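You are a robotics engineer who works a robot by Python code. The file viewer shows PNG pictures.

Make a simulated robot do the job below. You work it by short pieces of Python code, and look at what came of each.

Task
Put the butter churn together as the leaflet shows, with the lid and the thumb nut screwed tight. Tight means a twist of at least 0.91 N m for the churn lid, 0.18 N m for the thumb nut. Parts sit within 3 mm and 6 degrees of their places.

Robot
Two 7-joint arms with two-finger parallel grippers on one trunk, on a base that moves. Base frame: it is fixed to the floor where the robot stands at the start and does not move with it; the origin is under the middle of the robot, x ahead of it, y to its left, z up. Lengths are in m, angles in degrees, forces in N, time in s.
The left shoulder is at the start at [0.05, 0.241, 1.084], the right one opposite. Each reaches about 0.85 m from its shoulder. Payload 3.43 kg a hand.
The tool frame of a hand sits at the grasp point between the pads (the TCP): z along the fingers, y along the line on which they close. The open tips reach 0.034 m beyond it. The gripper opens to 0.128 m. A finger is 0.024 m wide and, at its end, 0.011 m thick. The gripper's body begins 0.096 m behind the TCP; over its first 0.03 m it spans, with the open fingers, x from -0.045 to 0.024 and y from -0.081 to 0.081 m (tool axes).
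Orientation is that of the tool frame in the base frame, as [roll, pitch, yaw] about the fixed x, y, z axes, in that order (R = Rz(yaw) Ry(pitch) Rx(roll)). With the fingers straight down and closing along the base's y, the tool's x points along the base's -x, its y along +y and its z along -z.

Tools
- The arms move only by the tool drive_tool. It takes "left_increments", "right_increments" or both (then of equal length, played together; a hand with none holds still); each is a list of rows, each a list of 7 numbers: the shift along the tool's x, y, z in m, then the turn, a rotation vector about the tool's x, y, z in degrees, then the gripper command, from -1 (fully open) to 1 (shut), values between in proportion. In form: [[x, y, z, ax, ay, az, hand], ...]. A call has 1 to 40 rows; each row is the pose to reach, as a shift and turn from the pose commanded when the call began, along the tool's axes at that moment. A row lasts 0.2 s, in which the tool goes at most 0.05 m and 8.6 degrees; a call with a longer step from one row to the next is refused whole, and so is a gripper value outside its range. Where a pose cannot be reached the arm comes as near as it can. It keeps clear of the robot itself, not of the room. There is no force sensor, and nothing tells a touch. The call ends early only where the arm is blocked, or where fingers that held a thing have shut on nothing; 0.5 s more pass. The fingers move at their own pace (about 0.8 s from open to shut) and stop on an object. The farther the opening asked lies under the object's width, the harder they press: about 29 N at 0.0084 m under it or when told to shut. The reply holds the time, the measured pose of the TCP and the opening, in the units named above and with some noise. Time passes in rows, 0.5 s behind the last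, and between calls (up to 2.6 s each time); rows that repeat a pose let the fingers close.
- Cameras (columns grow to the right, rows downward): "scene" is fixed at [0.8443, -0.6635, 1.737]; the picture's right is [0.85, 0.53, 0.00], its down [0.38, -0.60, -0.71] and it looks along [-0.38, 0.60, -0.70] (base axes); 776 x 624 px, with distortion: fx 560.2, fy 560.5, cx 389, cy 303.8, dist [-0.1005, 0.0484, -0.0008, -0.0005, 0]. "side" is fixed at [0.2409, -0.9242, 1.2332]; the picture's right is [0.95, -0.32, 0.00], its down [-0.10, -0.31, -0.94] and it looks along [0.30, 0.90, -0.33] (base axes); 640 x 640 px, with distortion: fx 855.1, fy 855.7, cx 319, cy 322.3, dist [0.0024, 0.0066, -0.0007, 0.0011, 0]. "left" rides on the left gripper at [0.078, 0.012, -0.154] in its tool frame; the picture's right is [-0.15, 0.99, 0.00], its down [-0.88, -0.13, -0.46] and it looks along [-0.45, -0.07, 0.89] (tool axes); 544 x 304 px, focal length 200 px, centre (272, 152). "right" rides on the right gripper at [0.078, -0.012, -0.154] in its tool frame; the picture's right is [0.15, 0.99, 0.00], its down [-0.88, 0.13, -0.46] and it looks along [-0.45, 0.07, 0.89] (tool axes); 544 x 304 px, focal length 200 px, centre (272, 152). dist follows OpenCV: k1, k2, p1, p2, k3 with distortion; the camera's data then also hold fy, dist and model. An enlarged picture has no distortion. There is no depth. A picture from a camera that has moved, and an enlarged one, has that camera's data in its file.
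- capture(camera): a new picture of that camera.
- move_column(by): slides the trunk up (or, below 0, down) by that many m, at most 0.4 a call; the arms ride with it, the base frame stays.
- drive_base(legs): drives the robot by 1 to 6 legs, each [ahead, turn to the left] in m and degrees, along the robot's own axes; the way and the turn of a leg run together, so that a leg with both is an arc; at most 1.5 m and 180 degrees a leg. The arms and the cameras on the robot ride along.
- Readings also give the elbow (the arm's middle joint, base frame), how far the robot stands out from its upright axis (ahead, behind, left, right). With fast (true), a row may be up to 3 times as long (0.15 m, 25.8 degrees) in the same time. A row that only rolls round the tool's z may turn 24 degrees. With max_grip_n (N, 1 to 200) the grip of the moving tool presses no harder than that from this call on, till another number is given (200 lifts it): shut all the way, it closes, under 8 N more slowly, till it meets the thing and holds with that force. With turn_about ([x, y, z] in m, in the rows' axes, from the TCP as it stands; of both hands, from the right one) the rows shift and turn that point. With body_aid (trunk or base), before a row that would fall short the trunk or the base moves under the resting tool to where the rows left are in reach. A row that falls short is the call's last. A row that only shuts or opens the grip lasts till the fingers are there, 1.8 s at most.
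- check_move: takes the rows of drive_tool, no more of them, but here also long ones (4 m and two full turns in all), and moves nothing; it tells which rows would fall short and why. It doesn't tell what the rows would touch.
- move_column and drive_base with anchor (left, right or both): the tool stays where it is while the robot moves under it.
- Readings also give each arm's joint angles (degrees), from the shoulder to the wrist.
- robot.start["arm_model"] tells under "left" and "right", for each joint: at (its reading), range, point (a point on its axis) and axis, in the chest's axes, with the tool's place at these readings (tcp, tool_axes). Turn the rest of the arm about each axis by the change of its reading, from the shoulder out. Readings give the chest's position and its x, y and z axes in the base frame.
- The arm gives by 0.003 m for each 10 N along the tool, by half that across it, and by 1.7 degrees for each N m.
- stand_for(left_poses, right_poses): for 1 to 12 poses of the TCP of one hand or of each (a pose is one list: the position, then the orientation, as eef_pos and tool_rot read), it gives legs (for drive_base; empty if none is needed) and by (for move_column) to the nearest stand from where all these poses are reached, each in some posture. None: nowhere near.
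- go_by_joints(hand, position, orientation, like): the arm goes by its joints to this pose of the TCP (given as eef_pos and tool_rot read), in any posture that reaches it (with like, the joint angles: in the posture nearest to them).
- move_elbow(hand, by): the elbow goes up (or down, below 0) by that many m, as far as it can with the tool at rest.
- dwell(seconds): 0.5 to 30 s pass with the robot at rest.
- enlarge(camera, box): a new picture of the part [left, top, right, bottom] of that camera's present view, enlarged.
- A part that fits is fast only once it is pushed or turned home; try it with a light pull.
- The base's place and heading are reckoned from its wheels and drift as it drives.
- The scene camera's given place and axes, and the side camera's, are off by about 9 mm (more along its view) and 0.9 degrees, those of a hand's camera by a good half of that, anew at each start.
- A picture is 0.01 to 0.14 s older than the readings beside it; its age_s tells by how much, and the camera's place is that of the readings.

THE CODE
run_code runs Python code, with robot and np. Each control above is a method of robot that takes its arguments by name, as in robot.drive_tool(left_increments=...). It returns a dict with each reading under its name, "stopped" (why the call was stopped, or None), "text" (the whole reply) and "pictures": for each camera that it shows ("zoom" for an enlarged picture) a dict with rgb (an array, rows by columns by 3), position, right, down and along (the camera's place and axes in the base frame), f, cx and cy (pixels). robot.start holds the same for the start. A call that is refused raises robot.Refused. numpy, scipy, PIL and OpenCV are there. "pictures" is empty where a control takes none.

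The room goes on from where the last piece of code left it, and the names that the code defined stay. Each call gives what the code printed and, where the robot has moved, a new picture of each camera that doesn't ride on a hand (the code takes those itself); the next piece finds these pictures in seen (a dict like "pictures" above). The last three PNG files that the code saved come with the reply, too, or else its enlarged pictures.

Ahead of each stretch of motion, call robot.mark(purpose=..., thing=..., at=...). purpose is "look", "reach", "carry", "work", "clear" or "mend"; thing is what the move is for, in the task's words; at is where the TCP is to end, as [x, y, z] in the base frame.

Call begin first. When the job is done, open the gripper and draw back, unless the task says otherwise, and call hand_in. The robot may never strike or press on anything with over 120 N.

Request:
begin()

```text
The code runs in /workdir/runs/start0.
time_s: 0.0
left_eef_pos: [0.2846, 0.109, 1.1469]
left_tool_rot: [180.0, 0.0, -180.0]
left_opening: 0.1281
left_joint angles: [122.8, 29.0, -66.9, 105.3, -47.8, 115.2, -87.6]
left_elbow: [0.2823, 0.3746, 1.2453]
right_eef_pos: [0.2789, -0.1232, 1.1436]
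right_tool_rot: [179.9, 0.0, 179.9]
right_opening: 0.1279
right_joint angles: [122.8, 31.8, -66.6, 107.9, -46.6, 115.2, -87.6]
right_elbow: [0.2754, -0.3881, 1.2373]
trunk travel left (down, up): [-0.255, 0.146]
robot x, y, heading: [-0.0005, -0.0011, 0.2]
stands out: [0.348, 0.28, 0.442, 0.456]
chest position: [0.0004, -0.0012, 1.084]
chest axes: [[1.0, 0.0, 0.0], [0.0, 1.0, 0.0], [0.0, 0.0, 1.0]]
at 0 s; pictures: scene, side
```

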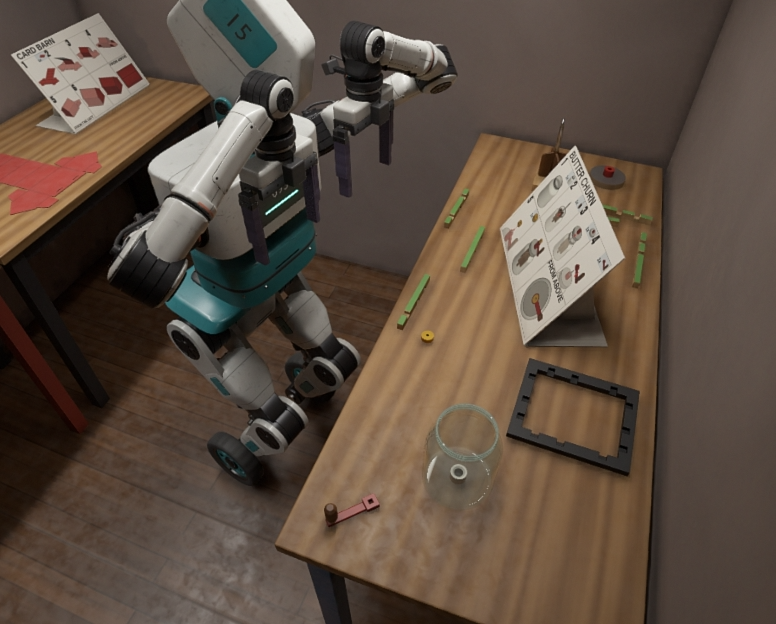

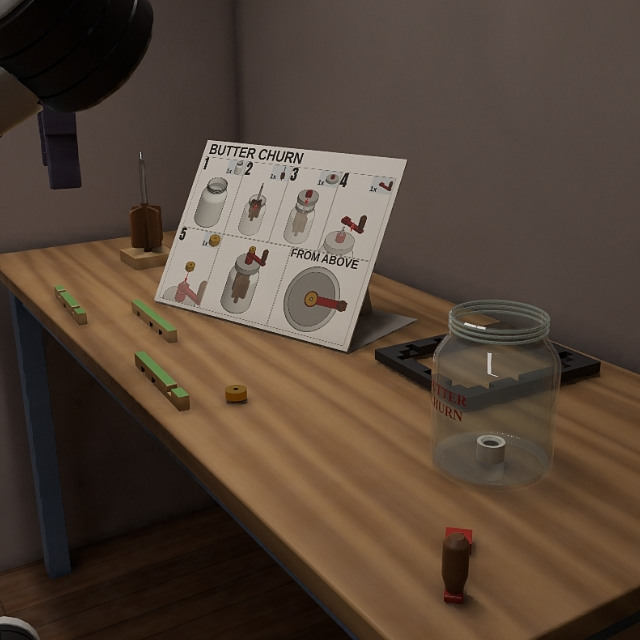

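```python
from PIL import Image
import cv2
def save(p,name):
    Image.fromarray(p['rgb']).save(name)
r=robot.enlarge(camera='side',box=[145,130,415,360]); save(r['pictures']['zoom'],'a.png')
print(r['text'])
print({k:v for k,v in r['pictures']['zoom'].items() if k!='rgb'}, r['pictures']['zoom']['rgb'].shape)
r=robot.enlarge(camera='side',box=[185,150,305,250]); save(r['pictures']['zoom'],'b.png')
r=robot.enlarge(camera='side',box=[280,160,400,260]); save(r['pictures']['zoom'],'c.png')
print(robot.start.keys())
print(robot.start['arm_model'])
```

```text
2.37 times; it has an f, cx and cy of its own
{'position': array([ 0.2409, -0.9242,  1.2332]), 'right': array([ 0.9472, -0.3206,  0.    ]), 'down': array([-0.1049, -0.31  , -0.9449]), 'along': array([ 0.3029,  0.8951, -0.3273]), 'f': 2026.1, 'cx': 412.5, 'cy': 502.8, 'age_s': 0.04} (640, 640, 3)
dict_keys(['stopped', 'text', 'time_s', 'left_eef_pos', 'left_tool_rot', 'left_opening', 'left_joint angles', 'left_elbow', 'right_eef_pos', 'right_tool_rot', 'right_opening', 'right_joint angles', 'right_elbow', 'trunk travel left (down, up)', 'robot x, y, heading', 'stands out', 'chest position', 'chest axes', 'pictures', 'arm_model'])
{'left': {'at': [122.82, 29.0, -66.92, 105.32, -47.75, 115.16, -87.59], 'range': [[-66.0, 170.0], [-23.0, 147.0], [-147.0, 147.0], [2.0, 144.0], [-164.0, 164.0], [-115.0, 115.0], [-172.0, 172.0]], 'point': [[0.05, 0.1767, 0.0], [0.05, 0.2411, 0.0], [0.1183, 0.2862, 0.0441], [0.2811, 0.3754, 0.1584], [0.2925, 0.2937, 0.2114], [0.2849, 0.1092, 0.2983], [0.2848, 0.1092, 0.2433]], 'axis': [[0.0, -1.0, 0.0], [-0.5421, 0.0, 0.8403], [-0.7349, -0.4849, -0.4741], [0.6584, -0.3428, -0.67], [0.0375, 0.9041, -0.4257], [0.9991, -0.0416, -0.0003], [0.0003, 0.0006, 1.0]], 'slides': [False, False, False, False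, False, False, False], 'tcp': [0.2848, 0.1091, 0.0623], 'tool_axes': [[-1.0, -0.0004, 0.0003], [-0.0004, 1.0, -0.0006], [-0.0003, -0.0006, -1.0]]}, 'right': {'at': [122.77, 31.8, -66.57, 107.95, -46.65, 115.16, -87.59], 'range': [[-66.0, 170.0], [-23.0, 147.0], [-147.0, 147.0], [2.0, 144.0], [-164.0, 164.0], [-115.0, 115.0], [-172.0, 172.0]], 'point': [[0.05, -0.1768, 0.0], [0.05, -0.2412, 0.0], [0.1165, -0.2902, 0.0428], [0.2754, -0.3889, 0.1545], [0.2865, -0.3073, 0.2078], [0.2787, -0.1229, 0.2945], [0.2787, -0.1228, 0.2395]], 'axis': [[0.0, -1.0, 0.0], [0.5413, 0.0, -0.8409], [0.7147, -0.5269, 0.46], [-0.6728, -0.338, 0.6581], [-0.0382, 0.9042, 0.4253], [-0.9991, -0.0422, 0.0], [0.0, 0.0001, -1.0]], 'slides': [False, False, False, False, False, False, False], 'tcp': [0.2787, -0.1228, 0.0585], 'tool_axes': [[-1.0, -0.0001, 0.0], [-0.0001, 1.0, 0.0001], [0.0, 0.0001, -1.0]]}}
at 0 s; pictures: a.png, b.png, c.png
```

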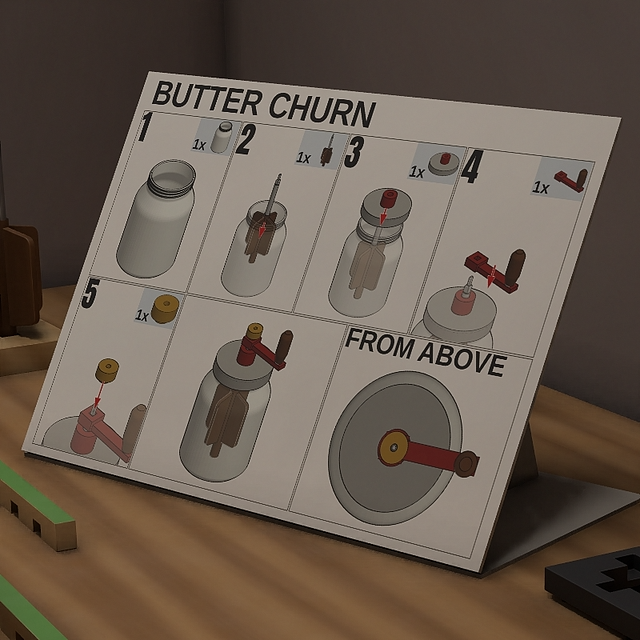

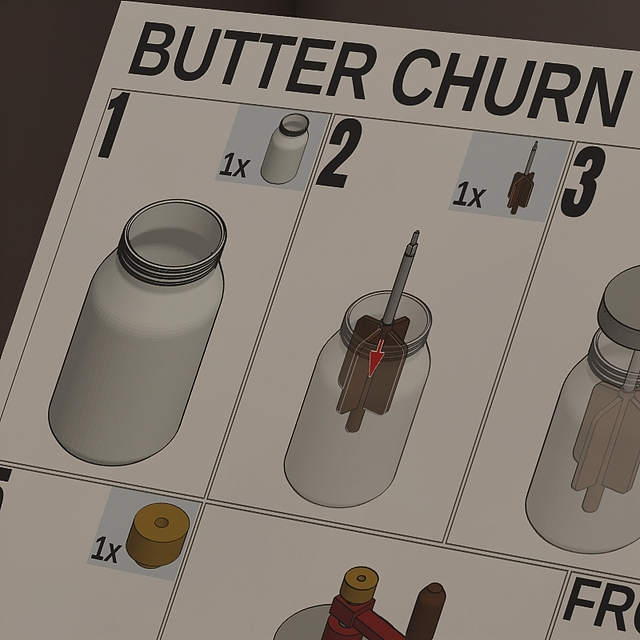

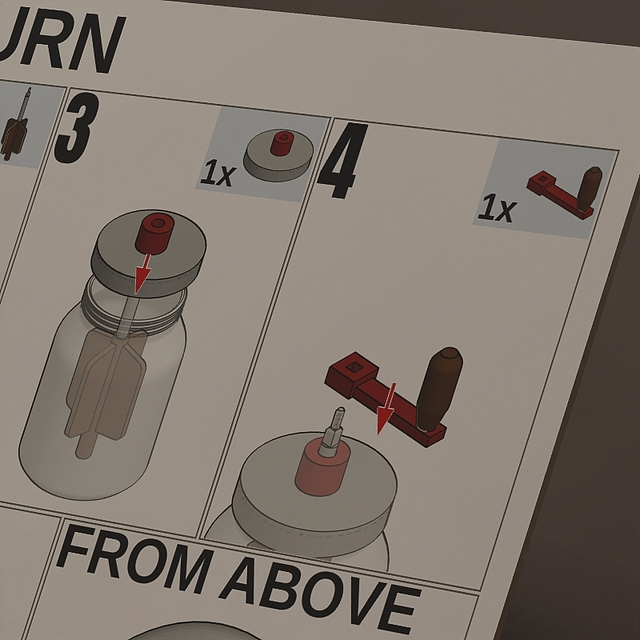

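```python
Z={}
def zoom(cam,box,name,sv=True):
    r=robot.enlarge(camera=cam,box=box); p=r['pictures']['zoom']; Z[name]=p
    if sv: save(p,name+'.png')
    return p
zoom('side',[160,220,280,330],'l5')
zoom('side',[95,145,215,275],'dash_side')
zoom('scene',[525,105,635,215],'dash_scene')
```

```text
at 0 s; pictures: l5.png, dash_side.png, dash_scene.png
```

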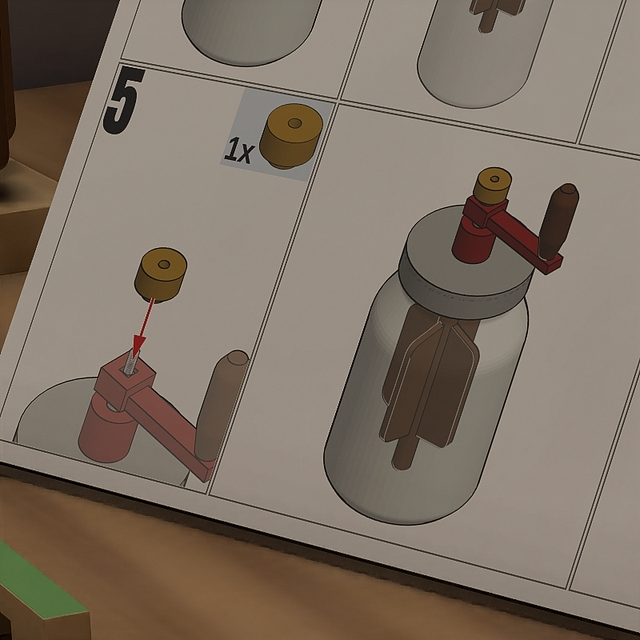

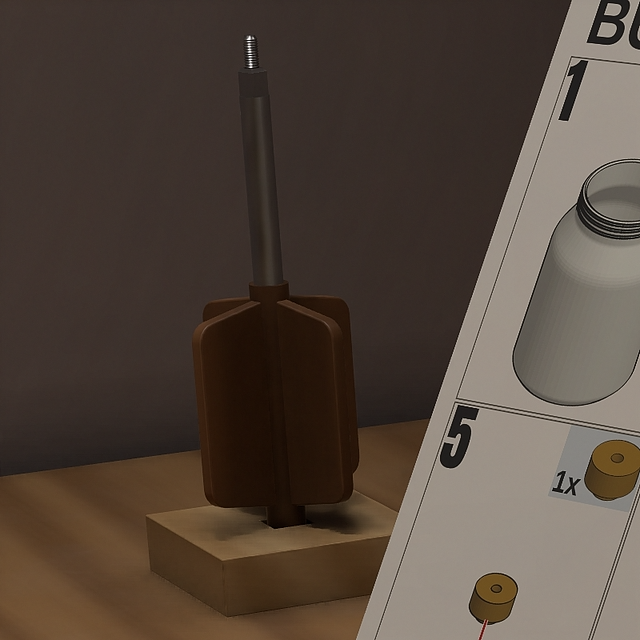

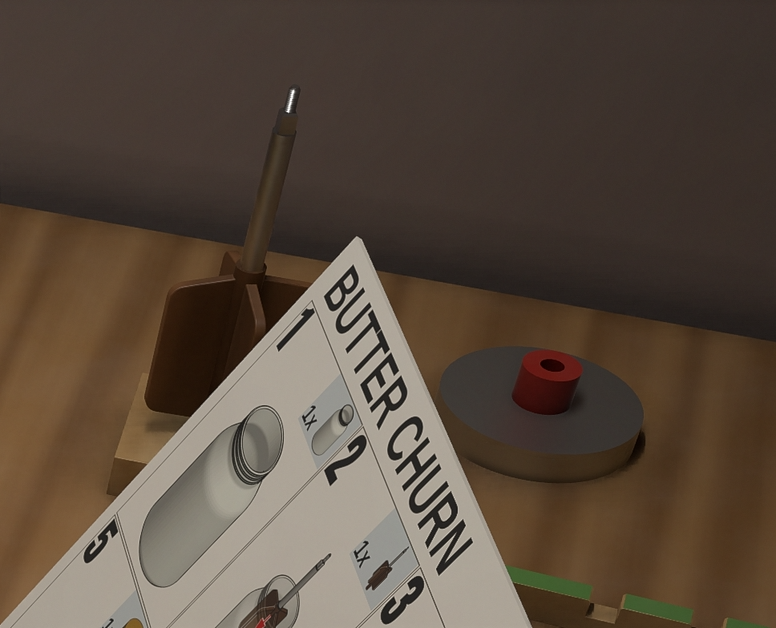

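```python
zoom('side',[395,290,605,500],'jar_side')
zoom('scene',[405,395,525,515],'jar_scene')
zoom('scene',[310,470,390,550],'crank_scene')
```

```text
at 0 s; pictures: jar_side.png, jar_scene.png, crank_scene.png
```

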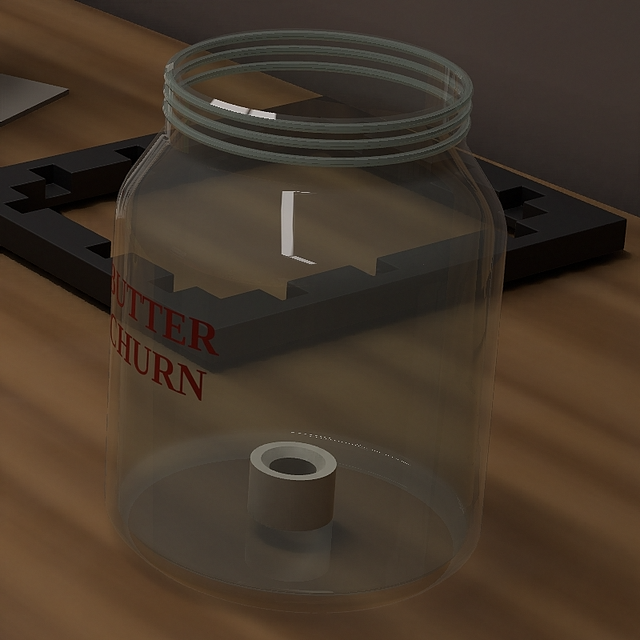

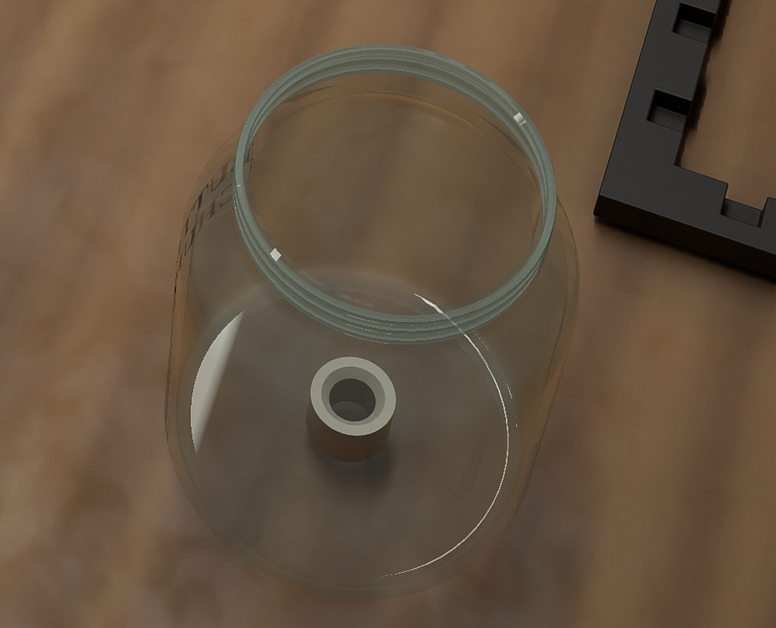

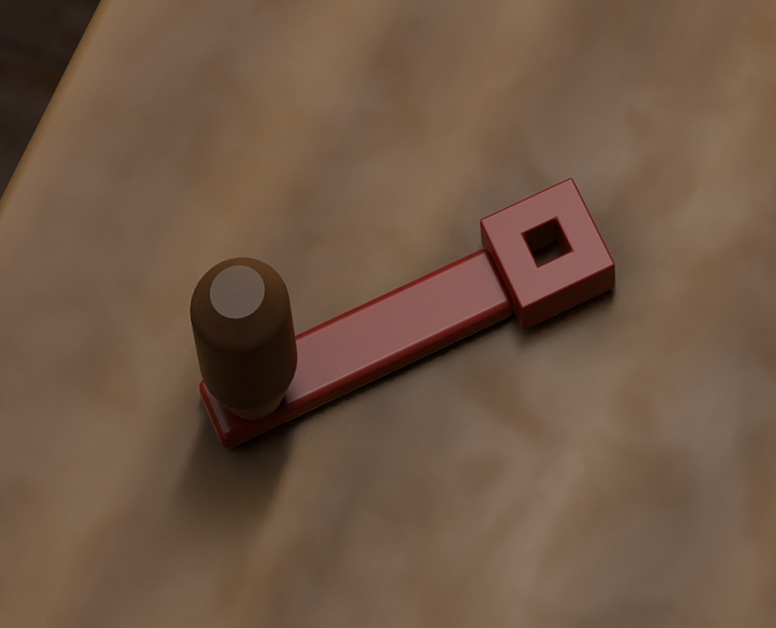

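```python
zoom('side',[405,510,511,616],'crank_side')
zoom('side',[195,355,275,435],'nut_side')
zoom('scene',[390,300,460,370],'nut_scene')
```

```text
at 0 s; pictures: crank_side.png, nut_side.png, nut_scene.png
```

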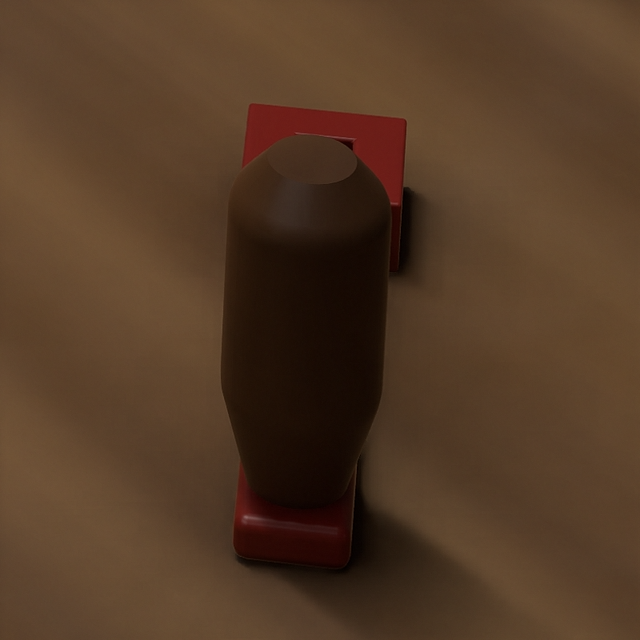

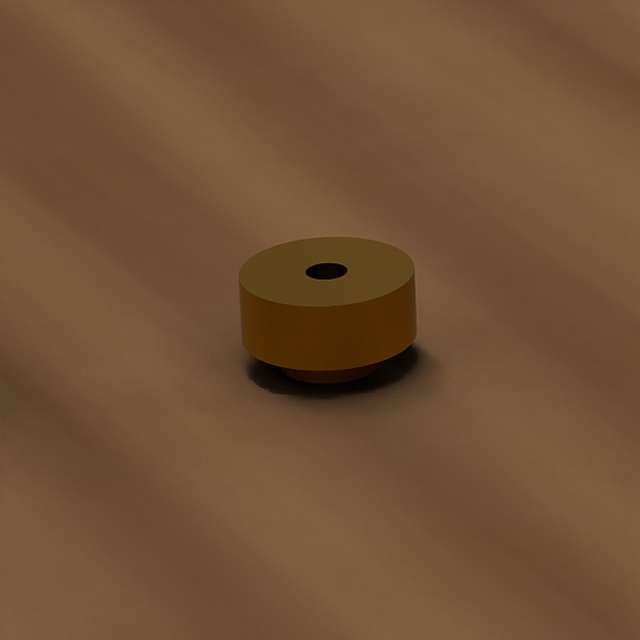

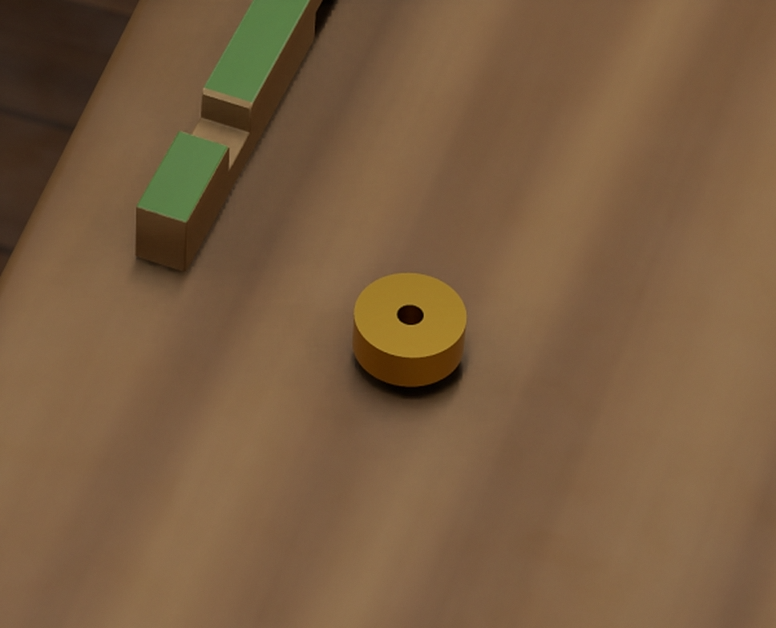

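```python
for c in ['left','right']:
    r=robot.capture(camera=c); p=r['pictures'][c]; Z[c+'0']=p
    Image.fromarray(p['rgb']).resize((1088,608),Image.LANCZOS).save(c+'0.png')
    print({k:v for k,v in p.items() if k!='rgb'})
print({k:v for k,v in robot.start['pictures']['scene'].items() if k!='rgb'})
```

```text
{'position': array([0.206 , 0.1218, 1.3002]), 'right': array([1.460e-01, 9.893e-01, 5.000e-04]), 'down': array([ 0.881 , -0.1303,  0.4547]), 'along': array([ 0.4499, -0.066 , -0.8906]), 'f': 199.7, 'cx': 272.0, 'cy': 152.0, 'age_s': 0.053}
{'position': array([ 0.2018, -0.1341,  1.2954]), 'right': array([-1.467e-01,  9.892e-01, -6.000e-04]), 'down': array([0.881 , 0.1309, 0.4545]), 'along': array([ 0.4497,  0.0662, -0.8907]), 'f': 199.7, 'cx': 272.0, 'cy': 152.0, 'age_s': 0.053}
{'position': array([ 0.8443, -0.6635,  1.737 ]), 'right': array([0.846 , 0.5333, 0.    ]), 'down': array([ 0.3757, -0.596 , -0.7097]), 'along': array([-0.3784,  0.6003, -0.7046]), 'f': 560.2, 'cx': 389.0, 'cy': 303.8, 'fy': 560.5, 'dist': array([-0.1005,  0.0484, -0.0008, -0.0005,  0.    ]), 'model': 'radial', 'age_s': 0.029}
at 0 s; pictures: left0.png, right0.png
```

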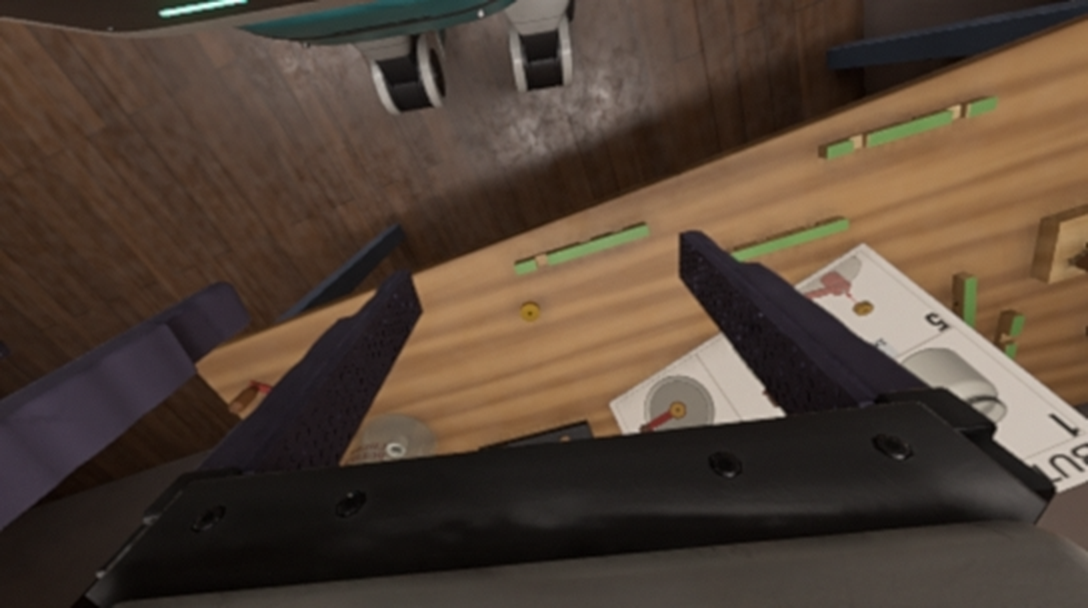

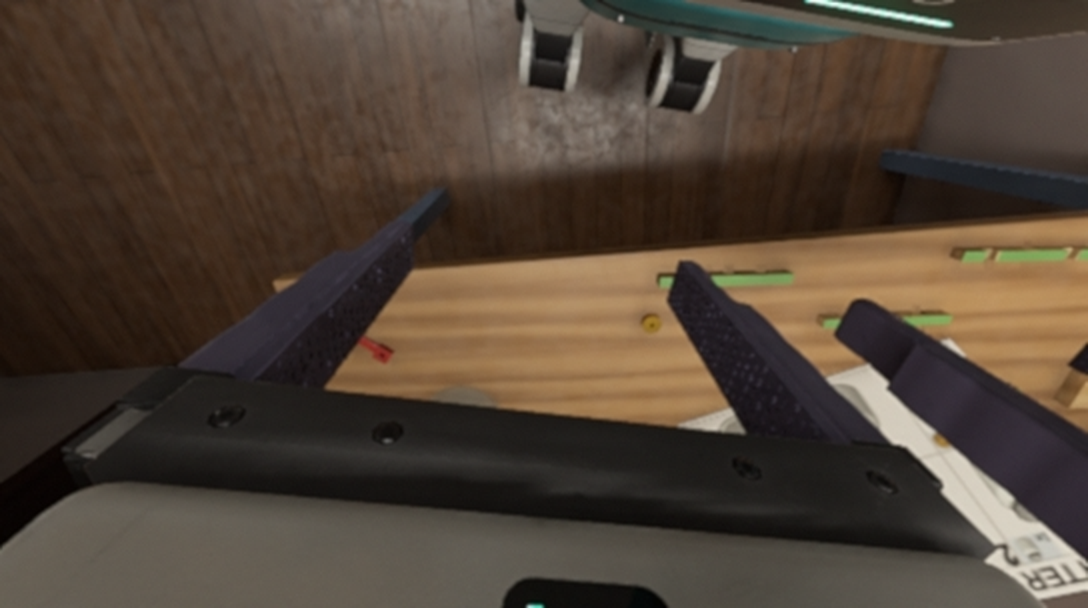

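```python
from scipy.spatial.transform import Rotation as Rot
from scipy.optimize import least_squares
np.set_printoptions(precision=4,suppress=True)
def ray(p,u,v):
    x=(u-p['cx'])/p['f']; y=(v-p['cy'])/p.get('fy',p['f'])
    if 'dist' in p and p['dist'] is not None:
        x,y=cv2.undistortPoints(np.array([[[x,y]]],float),np.eye(3),np.array(p['dist'],float))[0,0]
    d=np.array(p['right'])*x+np.array(p['down'])*y+np.array(p['along'])
    return np.array(p['position'],float),d/np.linalg.norm(d)
def tri(*rs):
    A=np.zeros((3,3));b=np.zeros(3)
    for o,d in rs:
        M=np.eye(3)-np.outer(d,d);A+=M;b+=M@o
    X=np.linalg.solve(A,b)
    return X,[round(float(np.linalg.norm(np.cross(X-o,d))),4) for o,d in rs]
def onz(p,u,v,z):
    o,d=ray(p,u,v); return o+d*(z-o[2])/d[2]
def proj(p,X):
    X=np.atleast_2d(X)-p['position']
    c=np.stack([X@p['right'],X@p['down'],X@p['along']],1)
    x=c[:,0]/c[:,2];y=c[:,1]/c[:,2]
    if 'dist' in p:
        k1,k2,p1,p2,k3=p['dist'];r2=x*x+y*y;s=1+k1*r2+k2*r2*r2+k3*r2**3
        x,y=x*s+2*p1*x*y+p2*(r2+2*x*x),y*s+p1*(r2+2*y*y)+2*p2*x*y
    return np.stack([p['cx']+p['f']*x,p['cy']+p.get('fy',p['f'])*y],1)
print('nut',tri(ray(Z['nut_side'],326.5,271),ray(Z['nut_scene'],410,314.5)))
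print('nut',tri(ray(Z['nut_side'],326.5,271),ray(Z['nut_scene'],410,314.5),ray(Z['left0'],265,156),ray(Z['right0'],326,162)))
print('sock',tri(ray(Z['jar_side'],293,461),ray(Z['jar_scene'],353,396)))
print('rim',tri(ray(Z['jar_side'],320,80),ray(Z['jar_scene'],397,183)))
print('handle',tri(ray(Z['crank_side'],311,160),ray(Z['crank_scene'],237,291)))
print('hubcorner',tri(ray(Z['crank_side'],250,103),ray(Z['crank_scene'],572,178)))
print('hubcorner',tri(ray(Z['crank_side'],407,118),ray(Z['crank_scene'],615,264)))
print('tip',tri(ray(Z['dash_side'],250,35),ray(Z['dash_scene'],295,86)))
print('hubtop',tri(ray(Z['dash_side'],268,285),ray(Z['dash_scene'],253,269)))
zoom('left',[440,70,544,174],'lz1')
zoom('left',[235,100,335,180],'lz2')
zoom('right',[305,115,405,195],'rz1')
```

```text
nut (array([0.4667, 0.1052, 0.7814]), [0.007, 0.007])
nut (array([0.4667, 0.0698, 0.8005]), [0.0088, 0.0214, 0.0065, 0.01])
sock (array([ 0.6888, -0.1752,  0.8029]), [0.0073, 0.0073])
rim (array([ 0.6903, -0.176 ,  0.9477]), [0.0051, 0.0051])
handle (array([ 0.5425, -0.3683,  0.833 ]), [0.0097, 0.0097])
hubcorner (array([ 0.5768, -0.2873,  0.7858]), [0.0093, 0.0093])
hubcorner (array([ 0.5973, -0.3003,  0.7868]), [0.0094, 0.0094])
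tip (array([0.4652, 0.9006, 0.9855]), [0.0012, 0.0012])
hubtop (array([0.4657, 0.9018, 0.8786]), [0.0014, 0.0014])
at 0 s; pictures: lz1.png, lz2.png, rz1.png
```

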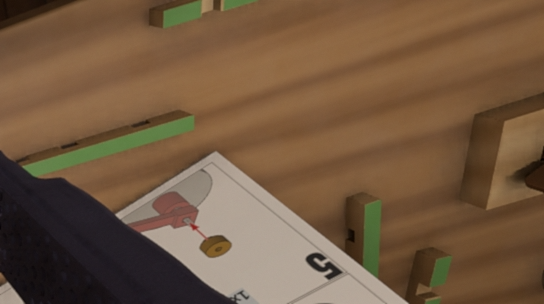

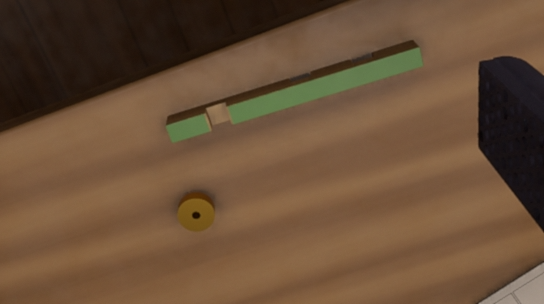

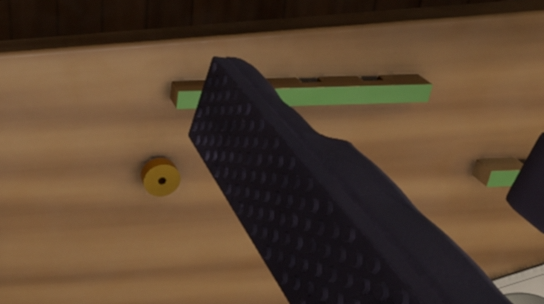

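```python
zoom('scene',[225,160,345,280],'fr_scene')
zoom('scene',[310,100,420,210],'fl_scene')
zoom('side',[10,95,120,205],'f_side')
```

```text
at 0 s; pictures: fr_scene.png, fl_scene.png, f_side.png
```

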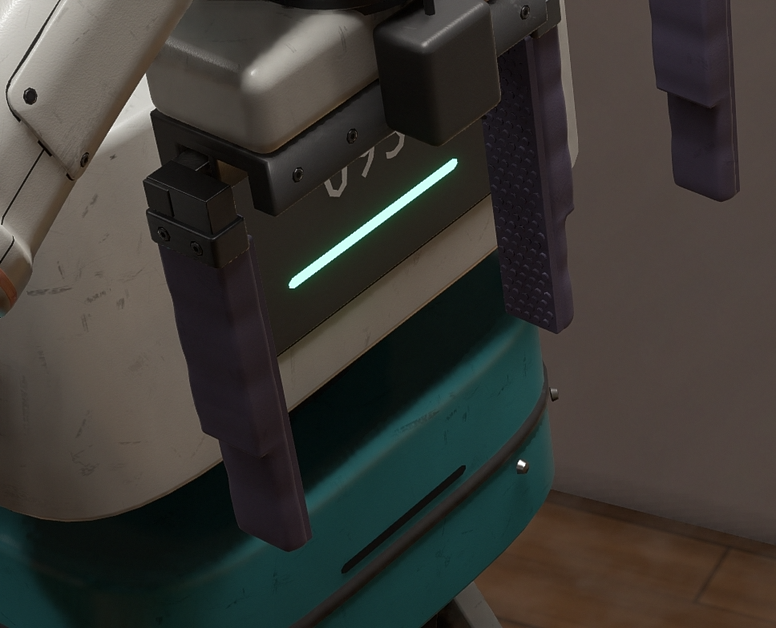

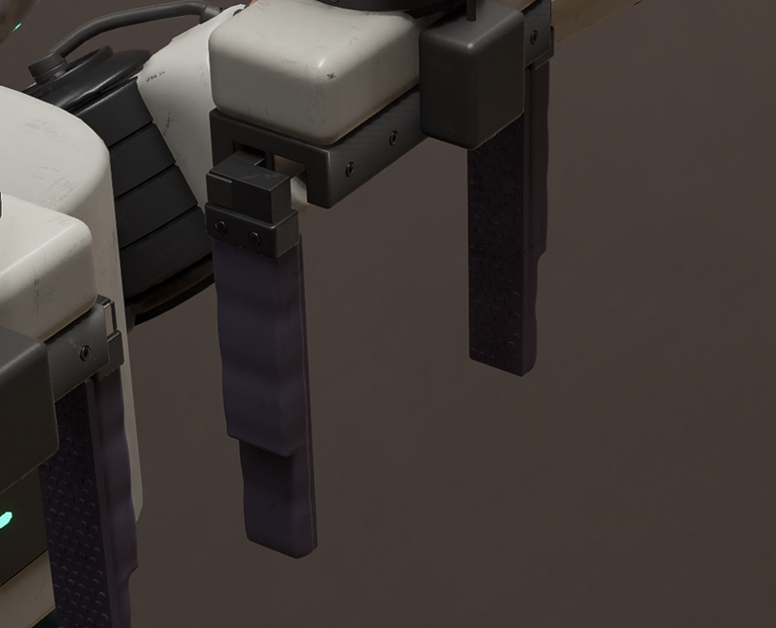

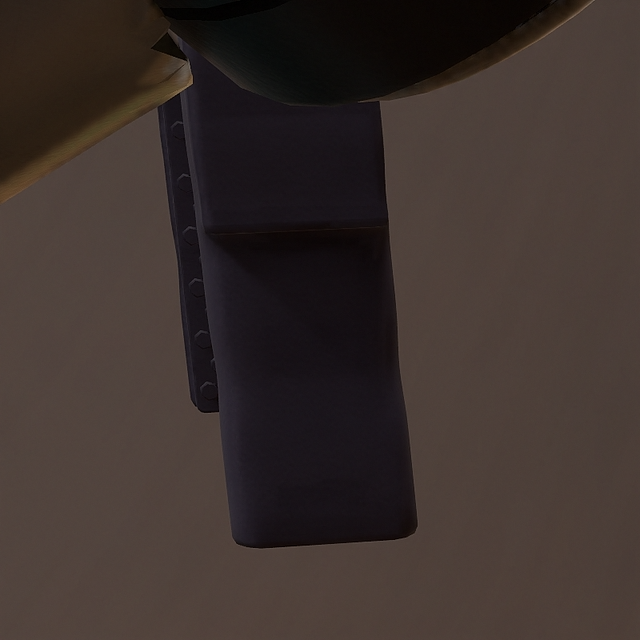

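```python
zoom('scene',[370,260,470,345],'barA_scene')
zoom('side',[100,290,230,420],'barAB_side')
zoom('scene',[415,180,525,280],'barBC_scene')
```

```text
at 0 s; pictures: barA_scene.png, barAB_side.png, barBC_scene.png
```

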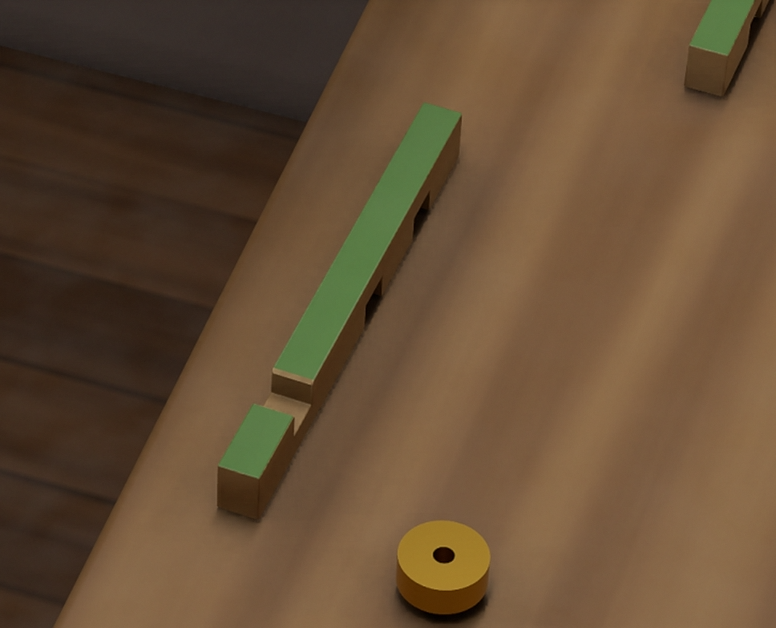

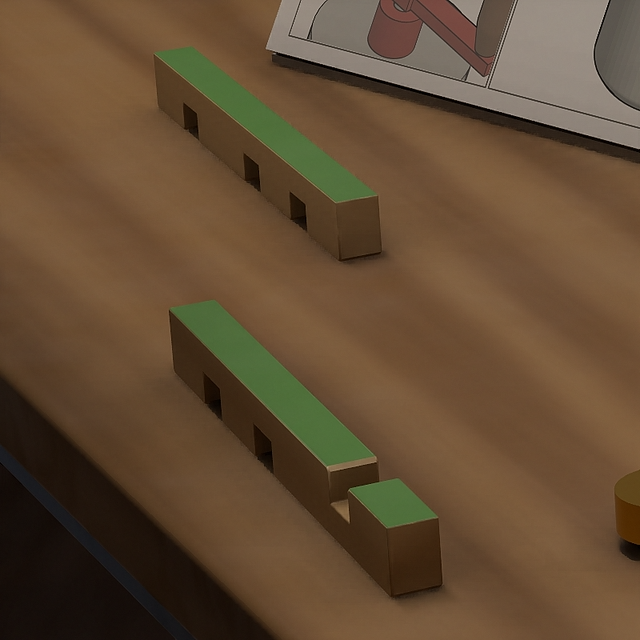

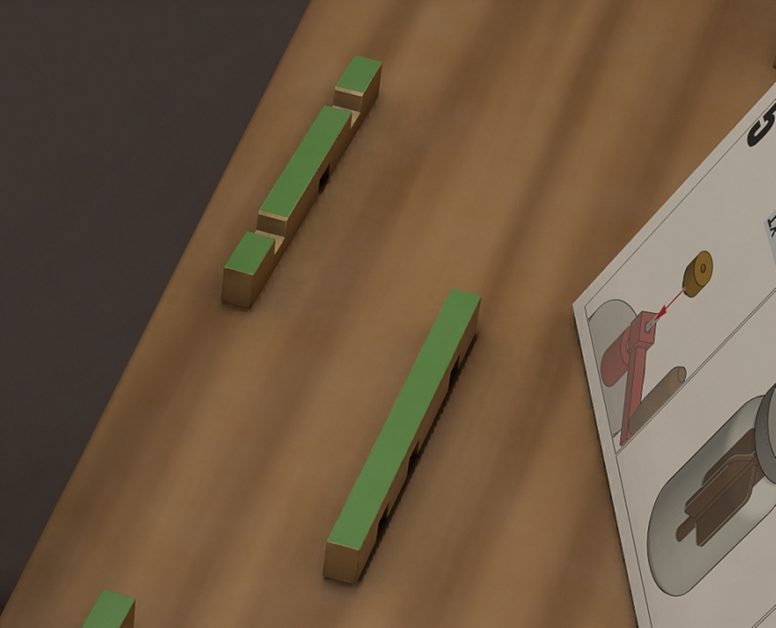

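```python
zoom('scene',[490,335,660,480],'frame_scene')
zoom('side',[335,270,465,400],'frameL_side')
zoom('side',[520,310,630,420],'frameR_side')
```

```text
at 0 s; pictures: frame_scene.png, frameL_side.png, frameR_side.png
```

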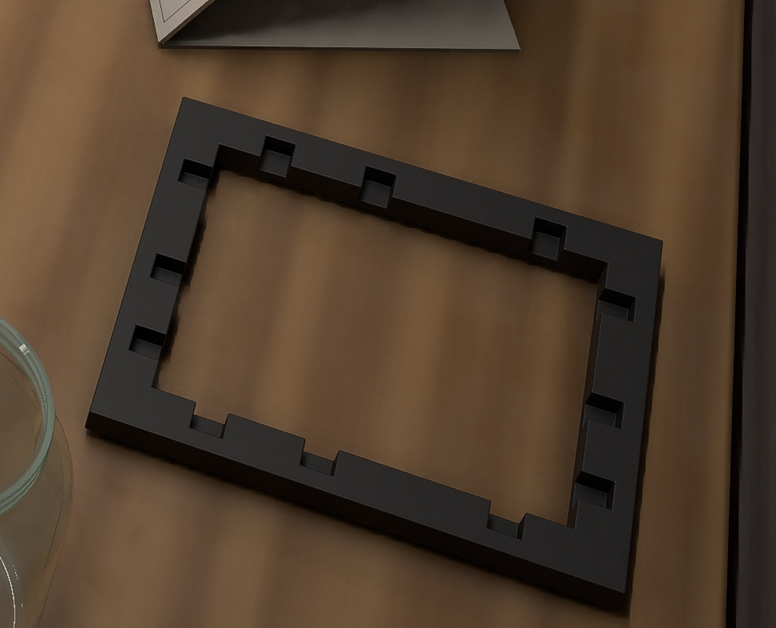

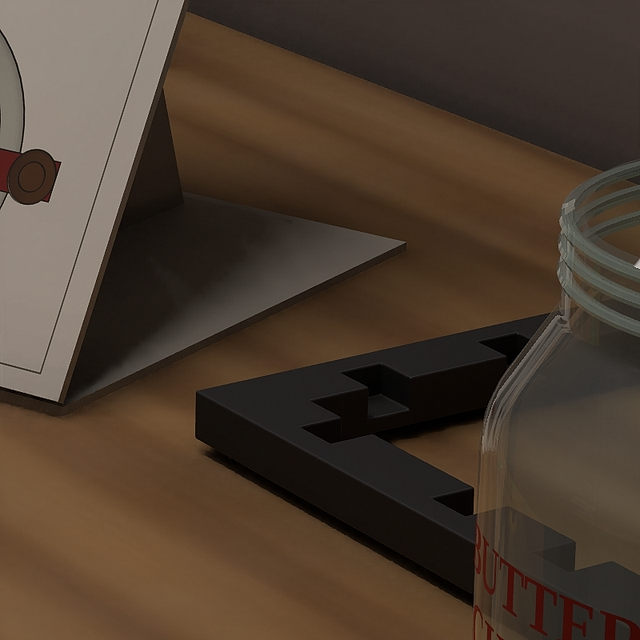

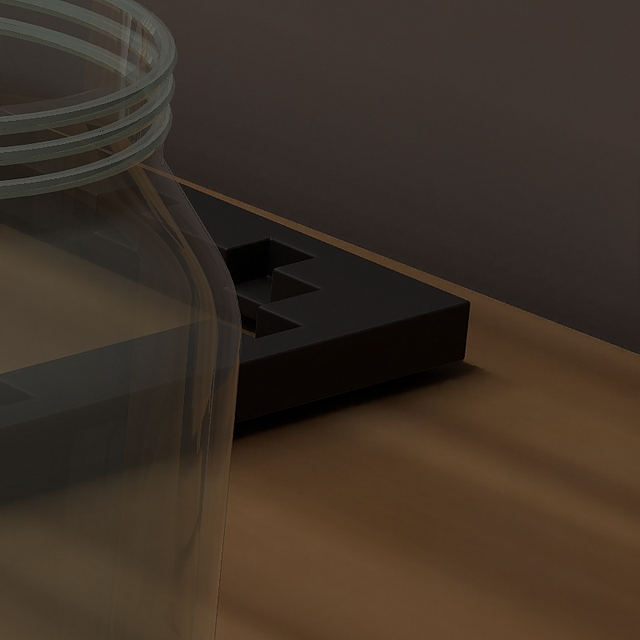

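```python
zoom('scene',[560,190,680,300],'leafR_scene')
zoom('side',[20,250,130,360],'barC_side')
zoom('right',[150,130,230,200],'rz2')
```

```text
at 0 s; pictures: leafR_scene.png, barC_side.png, rz2.png
```

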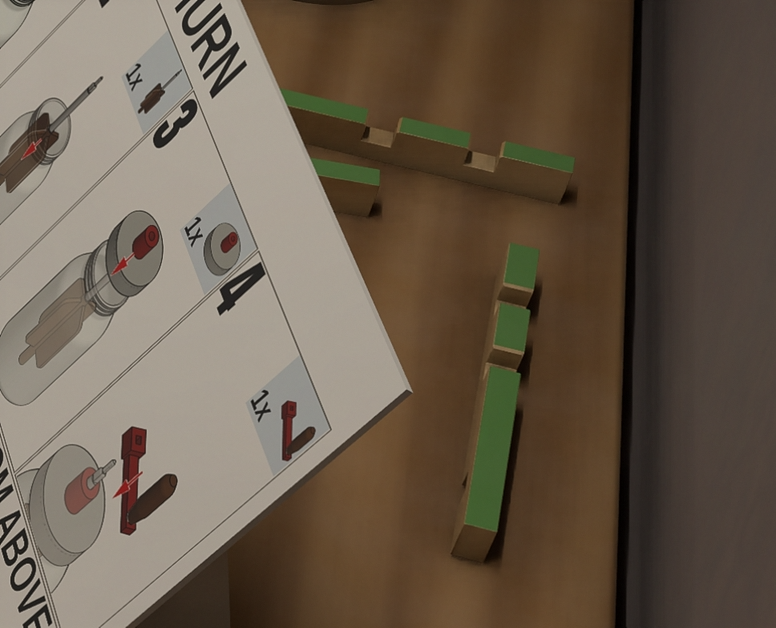

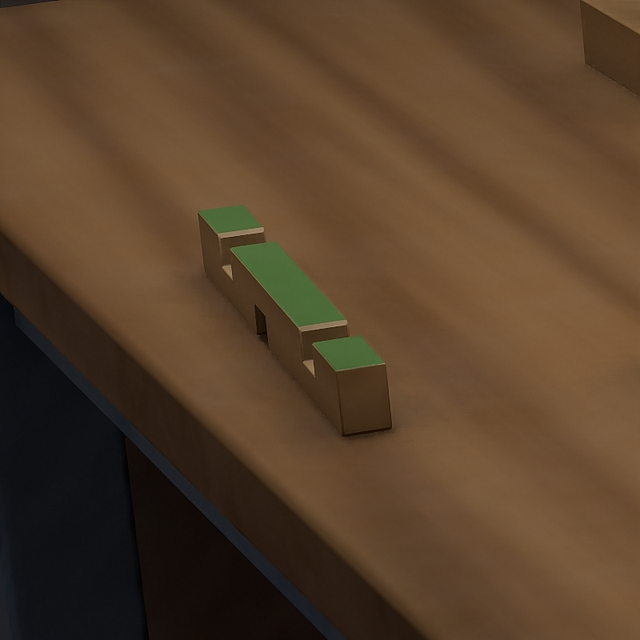

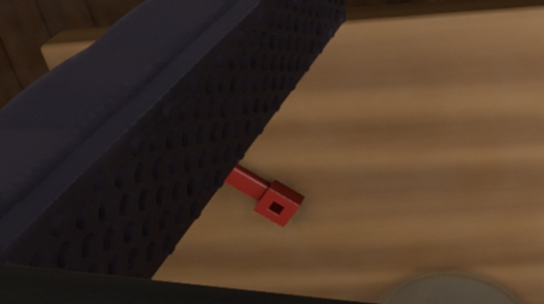

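```python
def big(name,s=2,gamma=0.6,out=None):
    a=(255*(Z[name]['rgb']/255.)**gamma).astype(np.uint8)
    im=Image.fromarray(a); im=im.resize((int(im.width*s),int(im.height*s)),Image.LANCZOS); im.save((out or name)+'.png'); return im
def sheet(names,out,cols=2,gamma=0.6):
    ims=[(255*(Z[n]['rgb']/255.)**gamma).astype(np.uint8) for n in names]
    h=max(i.shape[0] for i in ims);w=max(i.shape[1] for i in ims)
    rows=(len(ims)+cols-1)//cols
    A=np.zeros((h*rows,w*cols,3),np.uint8)
    for k,i in enumerate(ims): A[(k//cols)*h:(k//cols)*h+i.shape[0],(k%cols)*w:(k%cols)*w+i.shape[1]]=i
    Image.fromarray(A).save(out+'.png')
zoom('left',[160,120,250,170],'Lf1',False);zoom('left',[305,105,395,155],'Lf2',False)
zoom('right',[160,100,250,150],'Rf1',False);zoom('right',[300,118,390,168],'Rf2',False)
sheet(['Lf1','Lf2','Rf1','Rf2'],'s1')
zoom('left',[405,38,505,94],'LbarC',False);zoom('left',[290,185,390,235],'Lleaf',False)
zoom('right',[444,115,544,171],'RbarC',False);zoom('left',[160,200,250,250],'Ljar',False)
sheet(['LbarC','Lleaf','RbarC','Ljar'],'s2')
S=robot.start
def pose(r,h):
    return np.array(r[h+'_eef_pos'],float),Rot.from_euler('xyz',r[h+'_tool_rot'],degrees=True).as_matrix()
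for h,ns in (('left',['Lf1','Lf2','fl_scene','f_side']),('right',['Rf1','Rf2','fr_scene','f_side'])):
    t,R=pose(S,h)
    P=np.array([[sx*0.012,sy*0.064,0.034] for sy in(-1,1) for sx in (-1,1)])
    for n in ns: print(h,n,proj(Z[n],t+P@R.T).round(0).tolist())
```

```text
left Lf1 [[320.0, 221.0], [280.0, 96.0], [1054.0, 123.0], [1053.0, -13.0]]
left Lf2 [[-556.0, 311.0], [-596.0, 186.0], [178.0, 214.0], [177.0, 78.0]]
left fl_scene [[274.0, 613.0], [218.0, 592.0], [477.0, 441.0], [422.0, 423.0]]
left f_side [[409.0, 284.0], [275.0, 289.0], [366.0, 208.0], [246.0, 212.0]]
right Rf1 [[286.0, 237.0], [287.0, 100.0], [1028.0, 338.0], [1068.0, 212.0]]
right Rf2 [[-560.0, 128.0], [-560.0, -9.0], [182.0, 229.0], [222.0, 103.0]]
right fr_scene [[270.0, 608.0], [214.0, 582.0], [515.0, 401.0], [461.0, 379.0]]
right f_side [[484.0, 508.0], [310.0, 518.0], [420.0, 381.0], [271.0, 388.0]]
at 0 s; pictures: s1.png, s2.png
```

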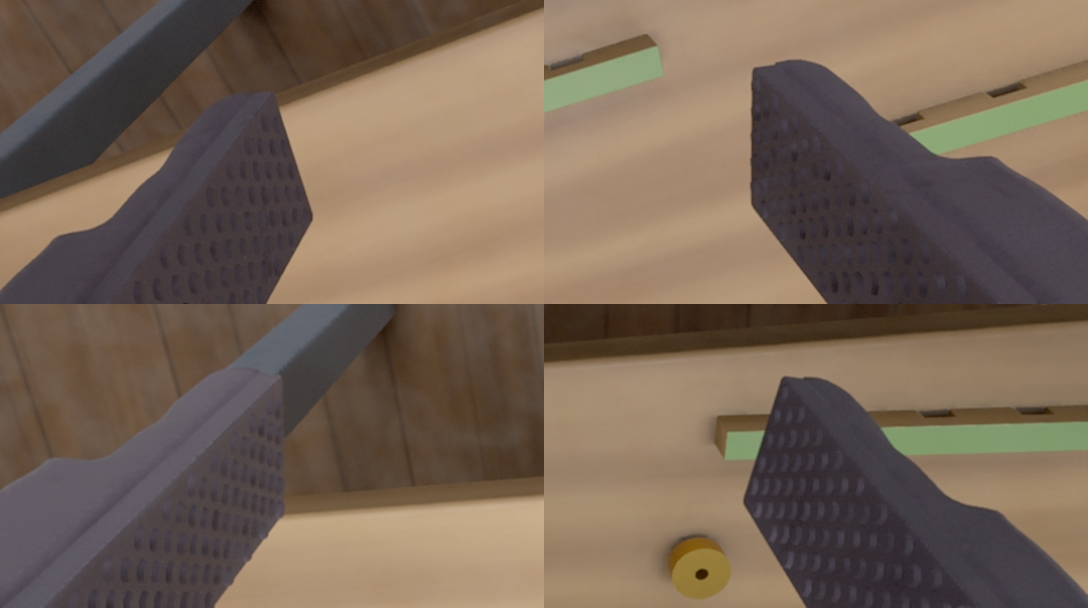

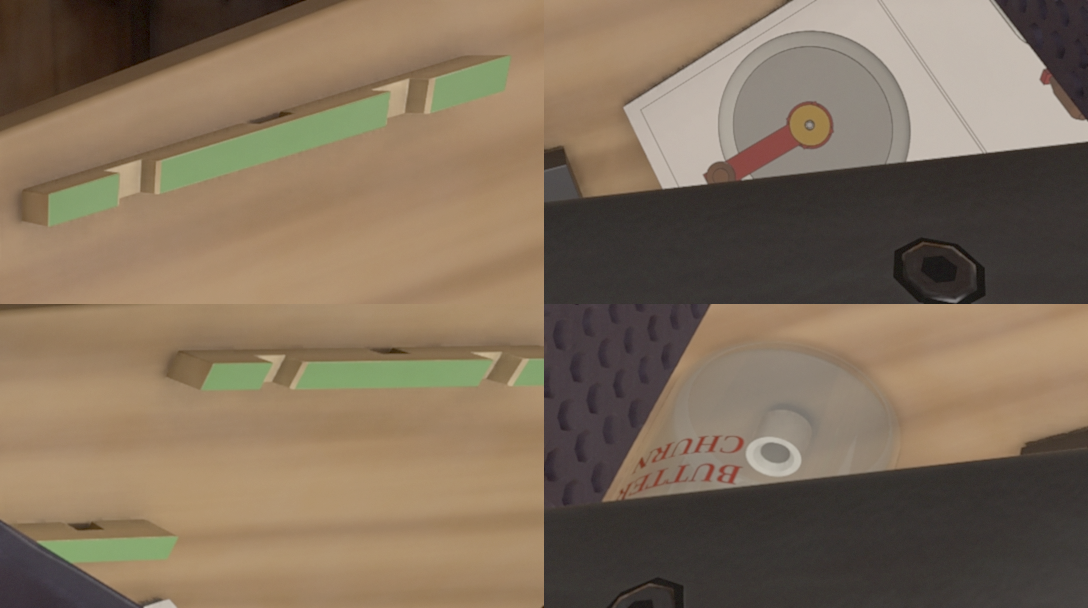

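```python
for n in ['left0','lz1','lz2','Lf1','Lf2','LbarC','right0','rz1','rz2','Rf1','Rf2']:
    print(n,Z[n]['position'],Z[n]['along'],Z[n]['right'],Z[n]['f'])
r=robot.capture(camera='right');print(r.keys(), r['text'])
r=robot.check_move(right_increments=[[0,0,0.01,0,0,0,-1]]);print(r)
```

```text
left0 [0.206  0.1218 1.3002] [ 0.4499 -0.066  -0.8906] [0.146  0.9893 0.0005] 199.7
lz1 [0.206  0.1218 1.3002] [ 0.4499 -0.066  -0.8906] [0.146  0.9893 0.0005] 583.8
lz2 [0.206  0.1218 1.3002] [ 0.4499 -0.066  -0.8906] [0.146  0.9893 0.0005] 758.9
Lf1 [0.206  0.1218 1.3002] [ 0.4499 -0.066  -0.8906] [0.146  0.9893 0.0005] 1207.1
Lf2 [0.206  0.1218 1.3002] [ 0.4499 -0.066  -0.8906] [0.146  0.9893 0.0005] 1207.1
LbarC [0.206  0.1218 1.3002] [ 0.4499 -0.066  -0.8906] [0.146  0.9893 0.0005] 1084.1
right0 [ 0.2018 -0.1341  1.2954] [ 0.4497  0.0662 -0.8907] [-0.1467  0.9892 -0.0006] 199.7
rz1 [ 0.2018 -0.1341  1.2954] [ 0.4497  0.0662 -0.8907] [-0.1467  0.9892 -0.0006] 758.9
rz2 [ 0.2018 -0.1341  1.2954] [ 0.4497  0.0662 -0.8907] [-0.1467  0.9892 -0.0006] 867.3
Rf1 [ 0.2018 -0.1341  1.2954] [ 0.4497  0.0662 -0.8907] [-0.1467  0.9892 -0.0006] 1207.1
Rf2 [ 0.2018 -0.1341  1.2954] [ 0.4497  0.0662 -0.8907] [-0.1467  0.9892 -0.0006] 1207.1
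dict_keys(['stopped', 'text', 'taken', 'pictures']) taken
{'stopped': None, 'text': 'every row is in reach', 'every row is in reach': '', 'pictures': {}}
at 0 s; pictures: scene, side
```

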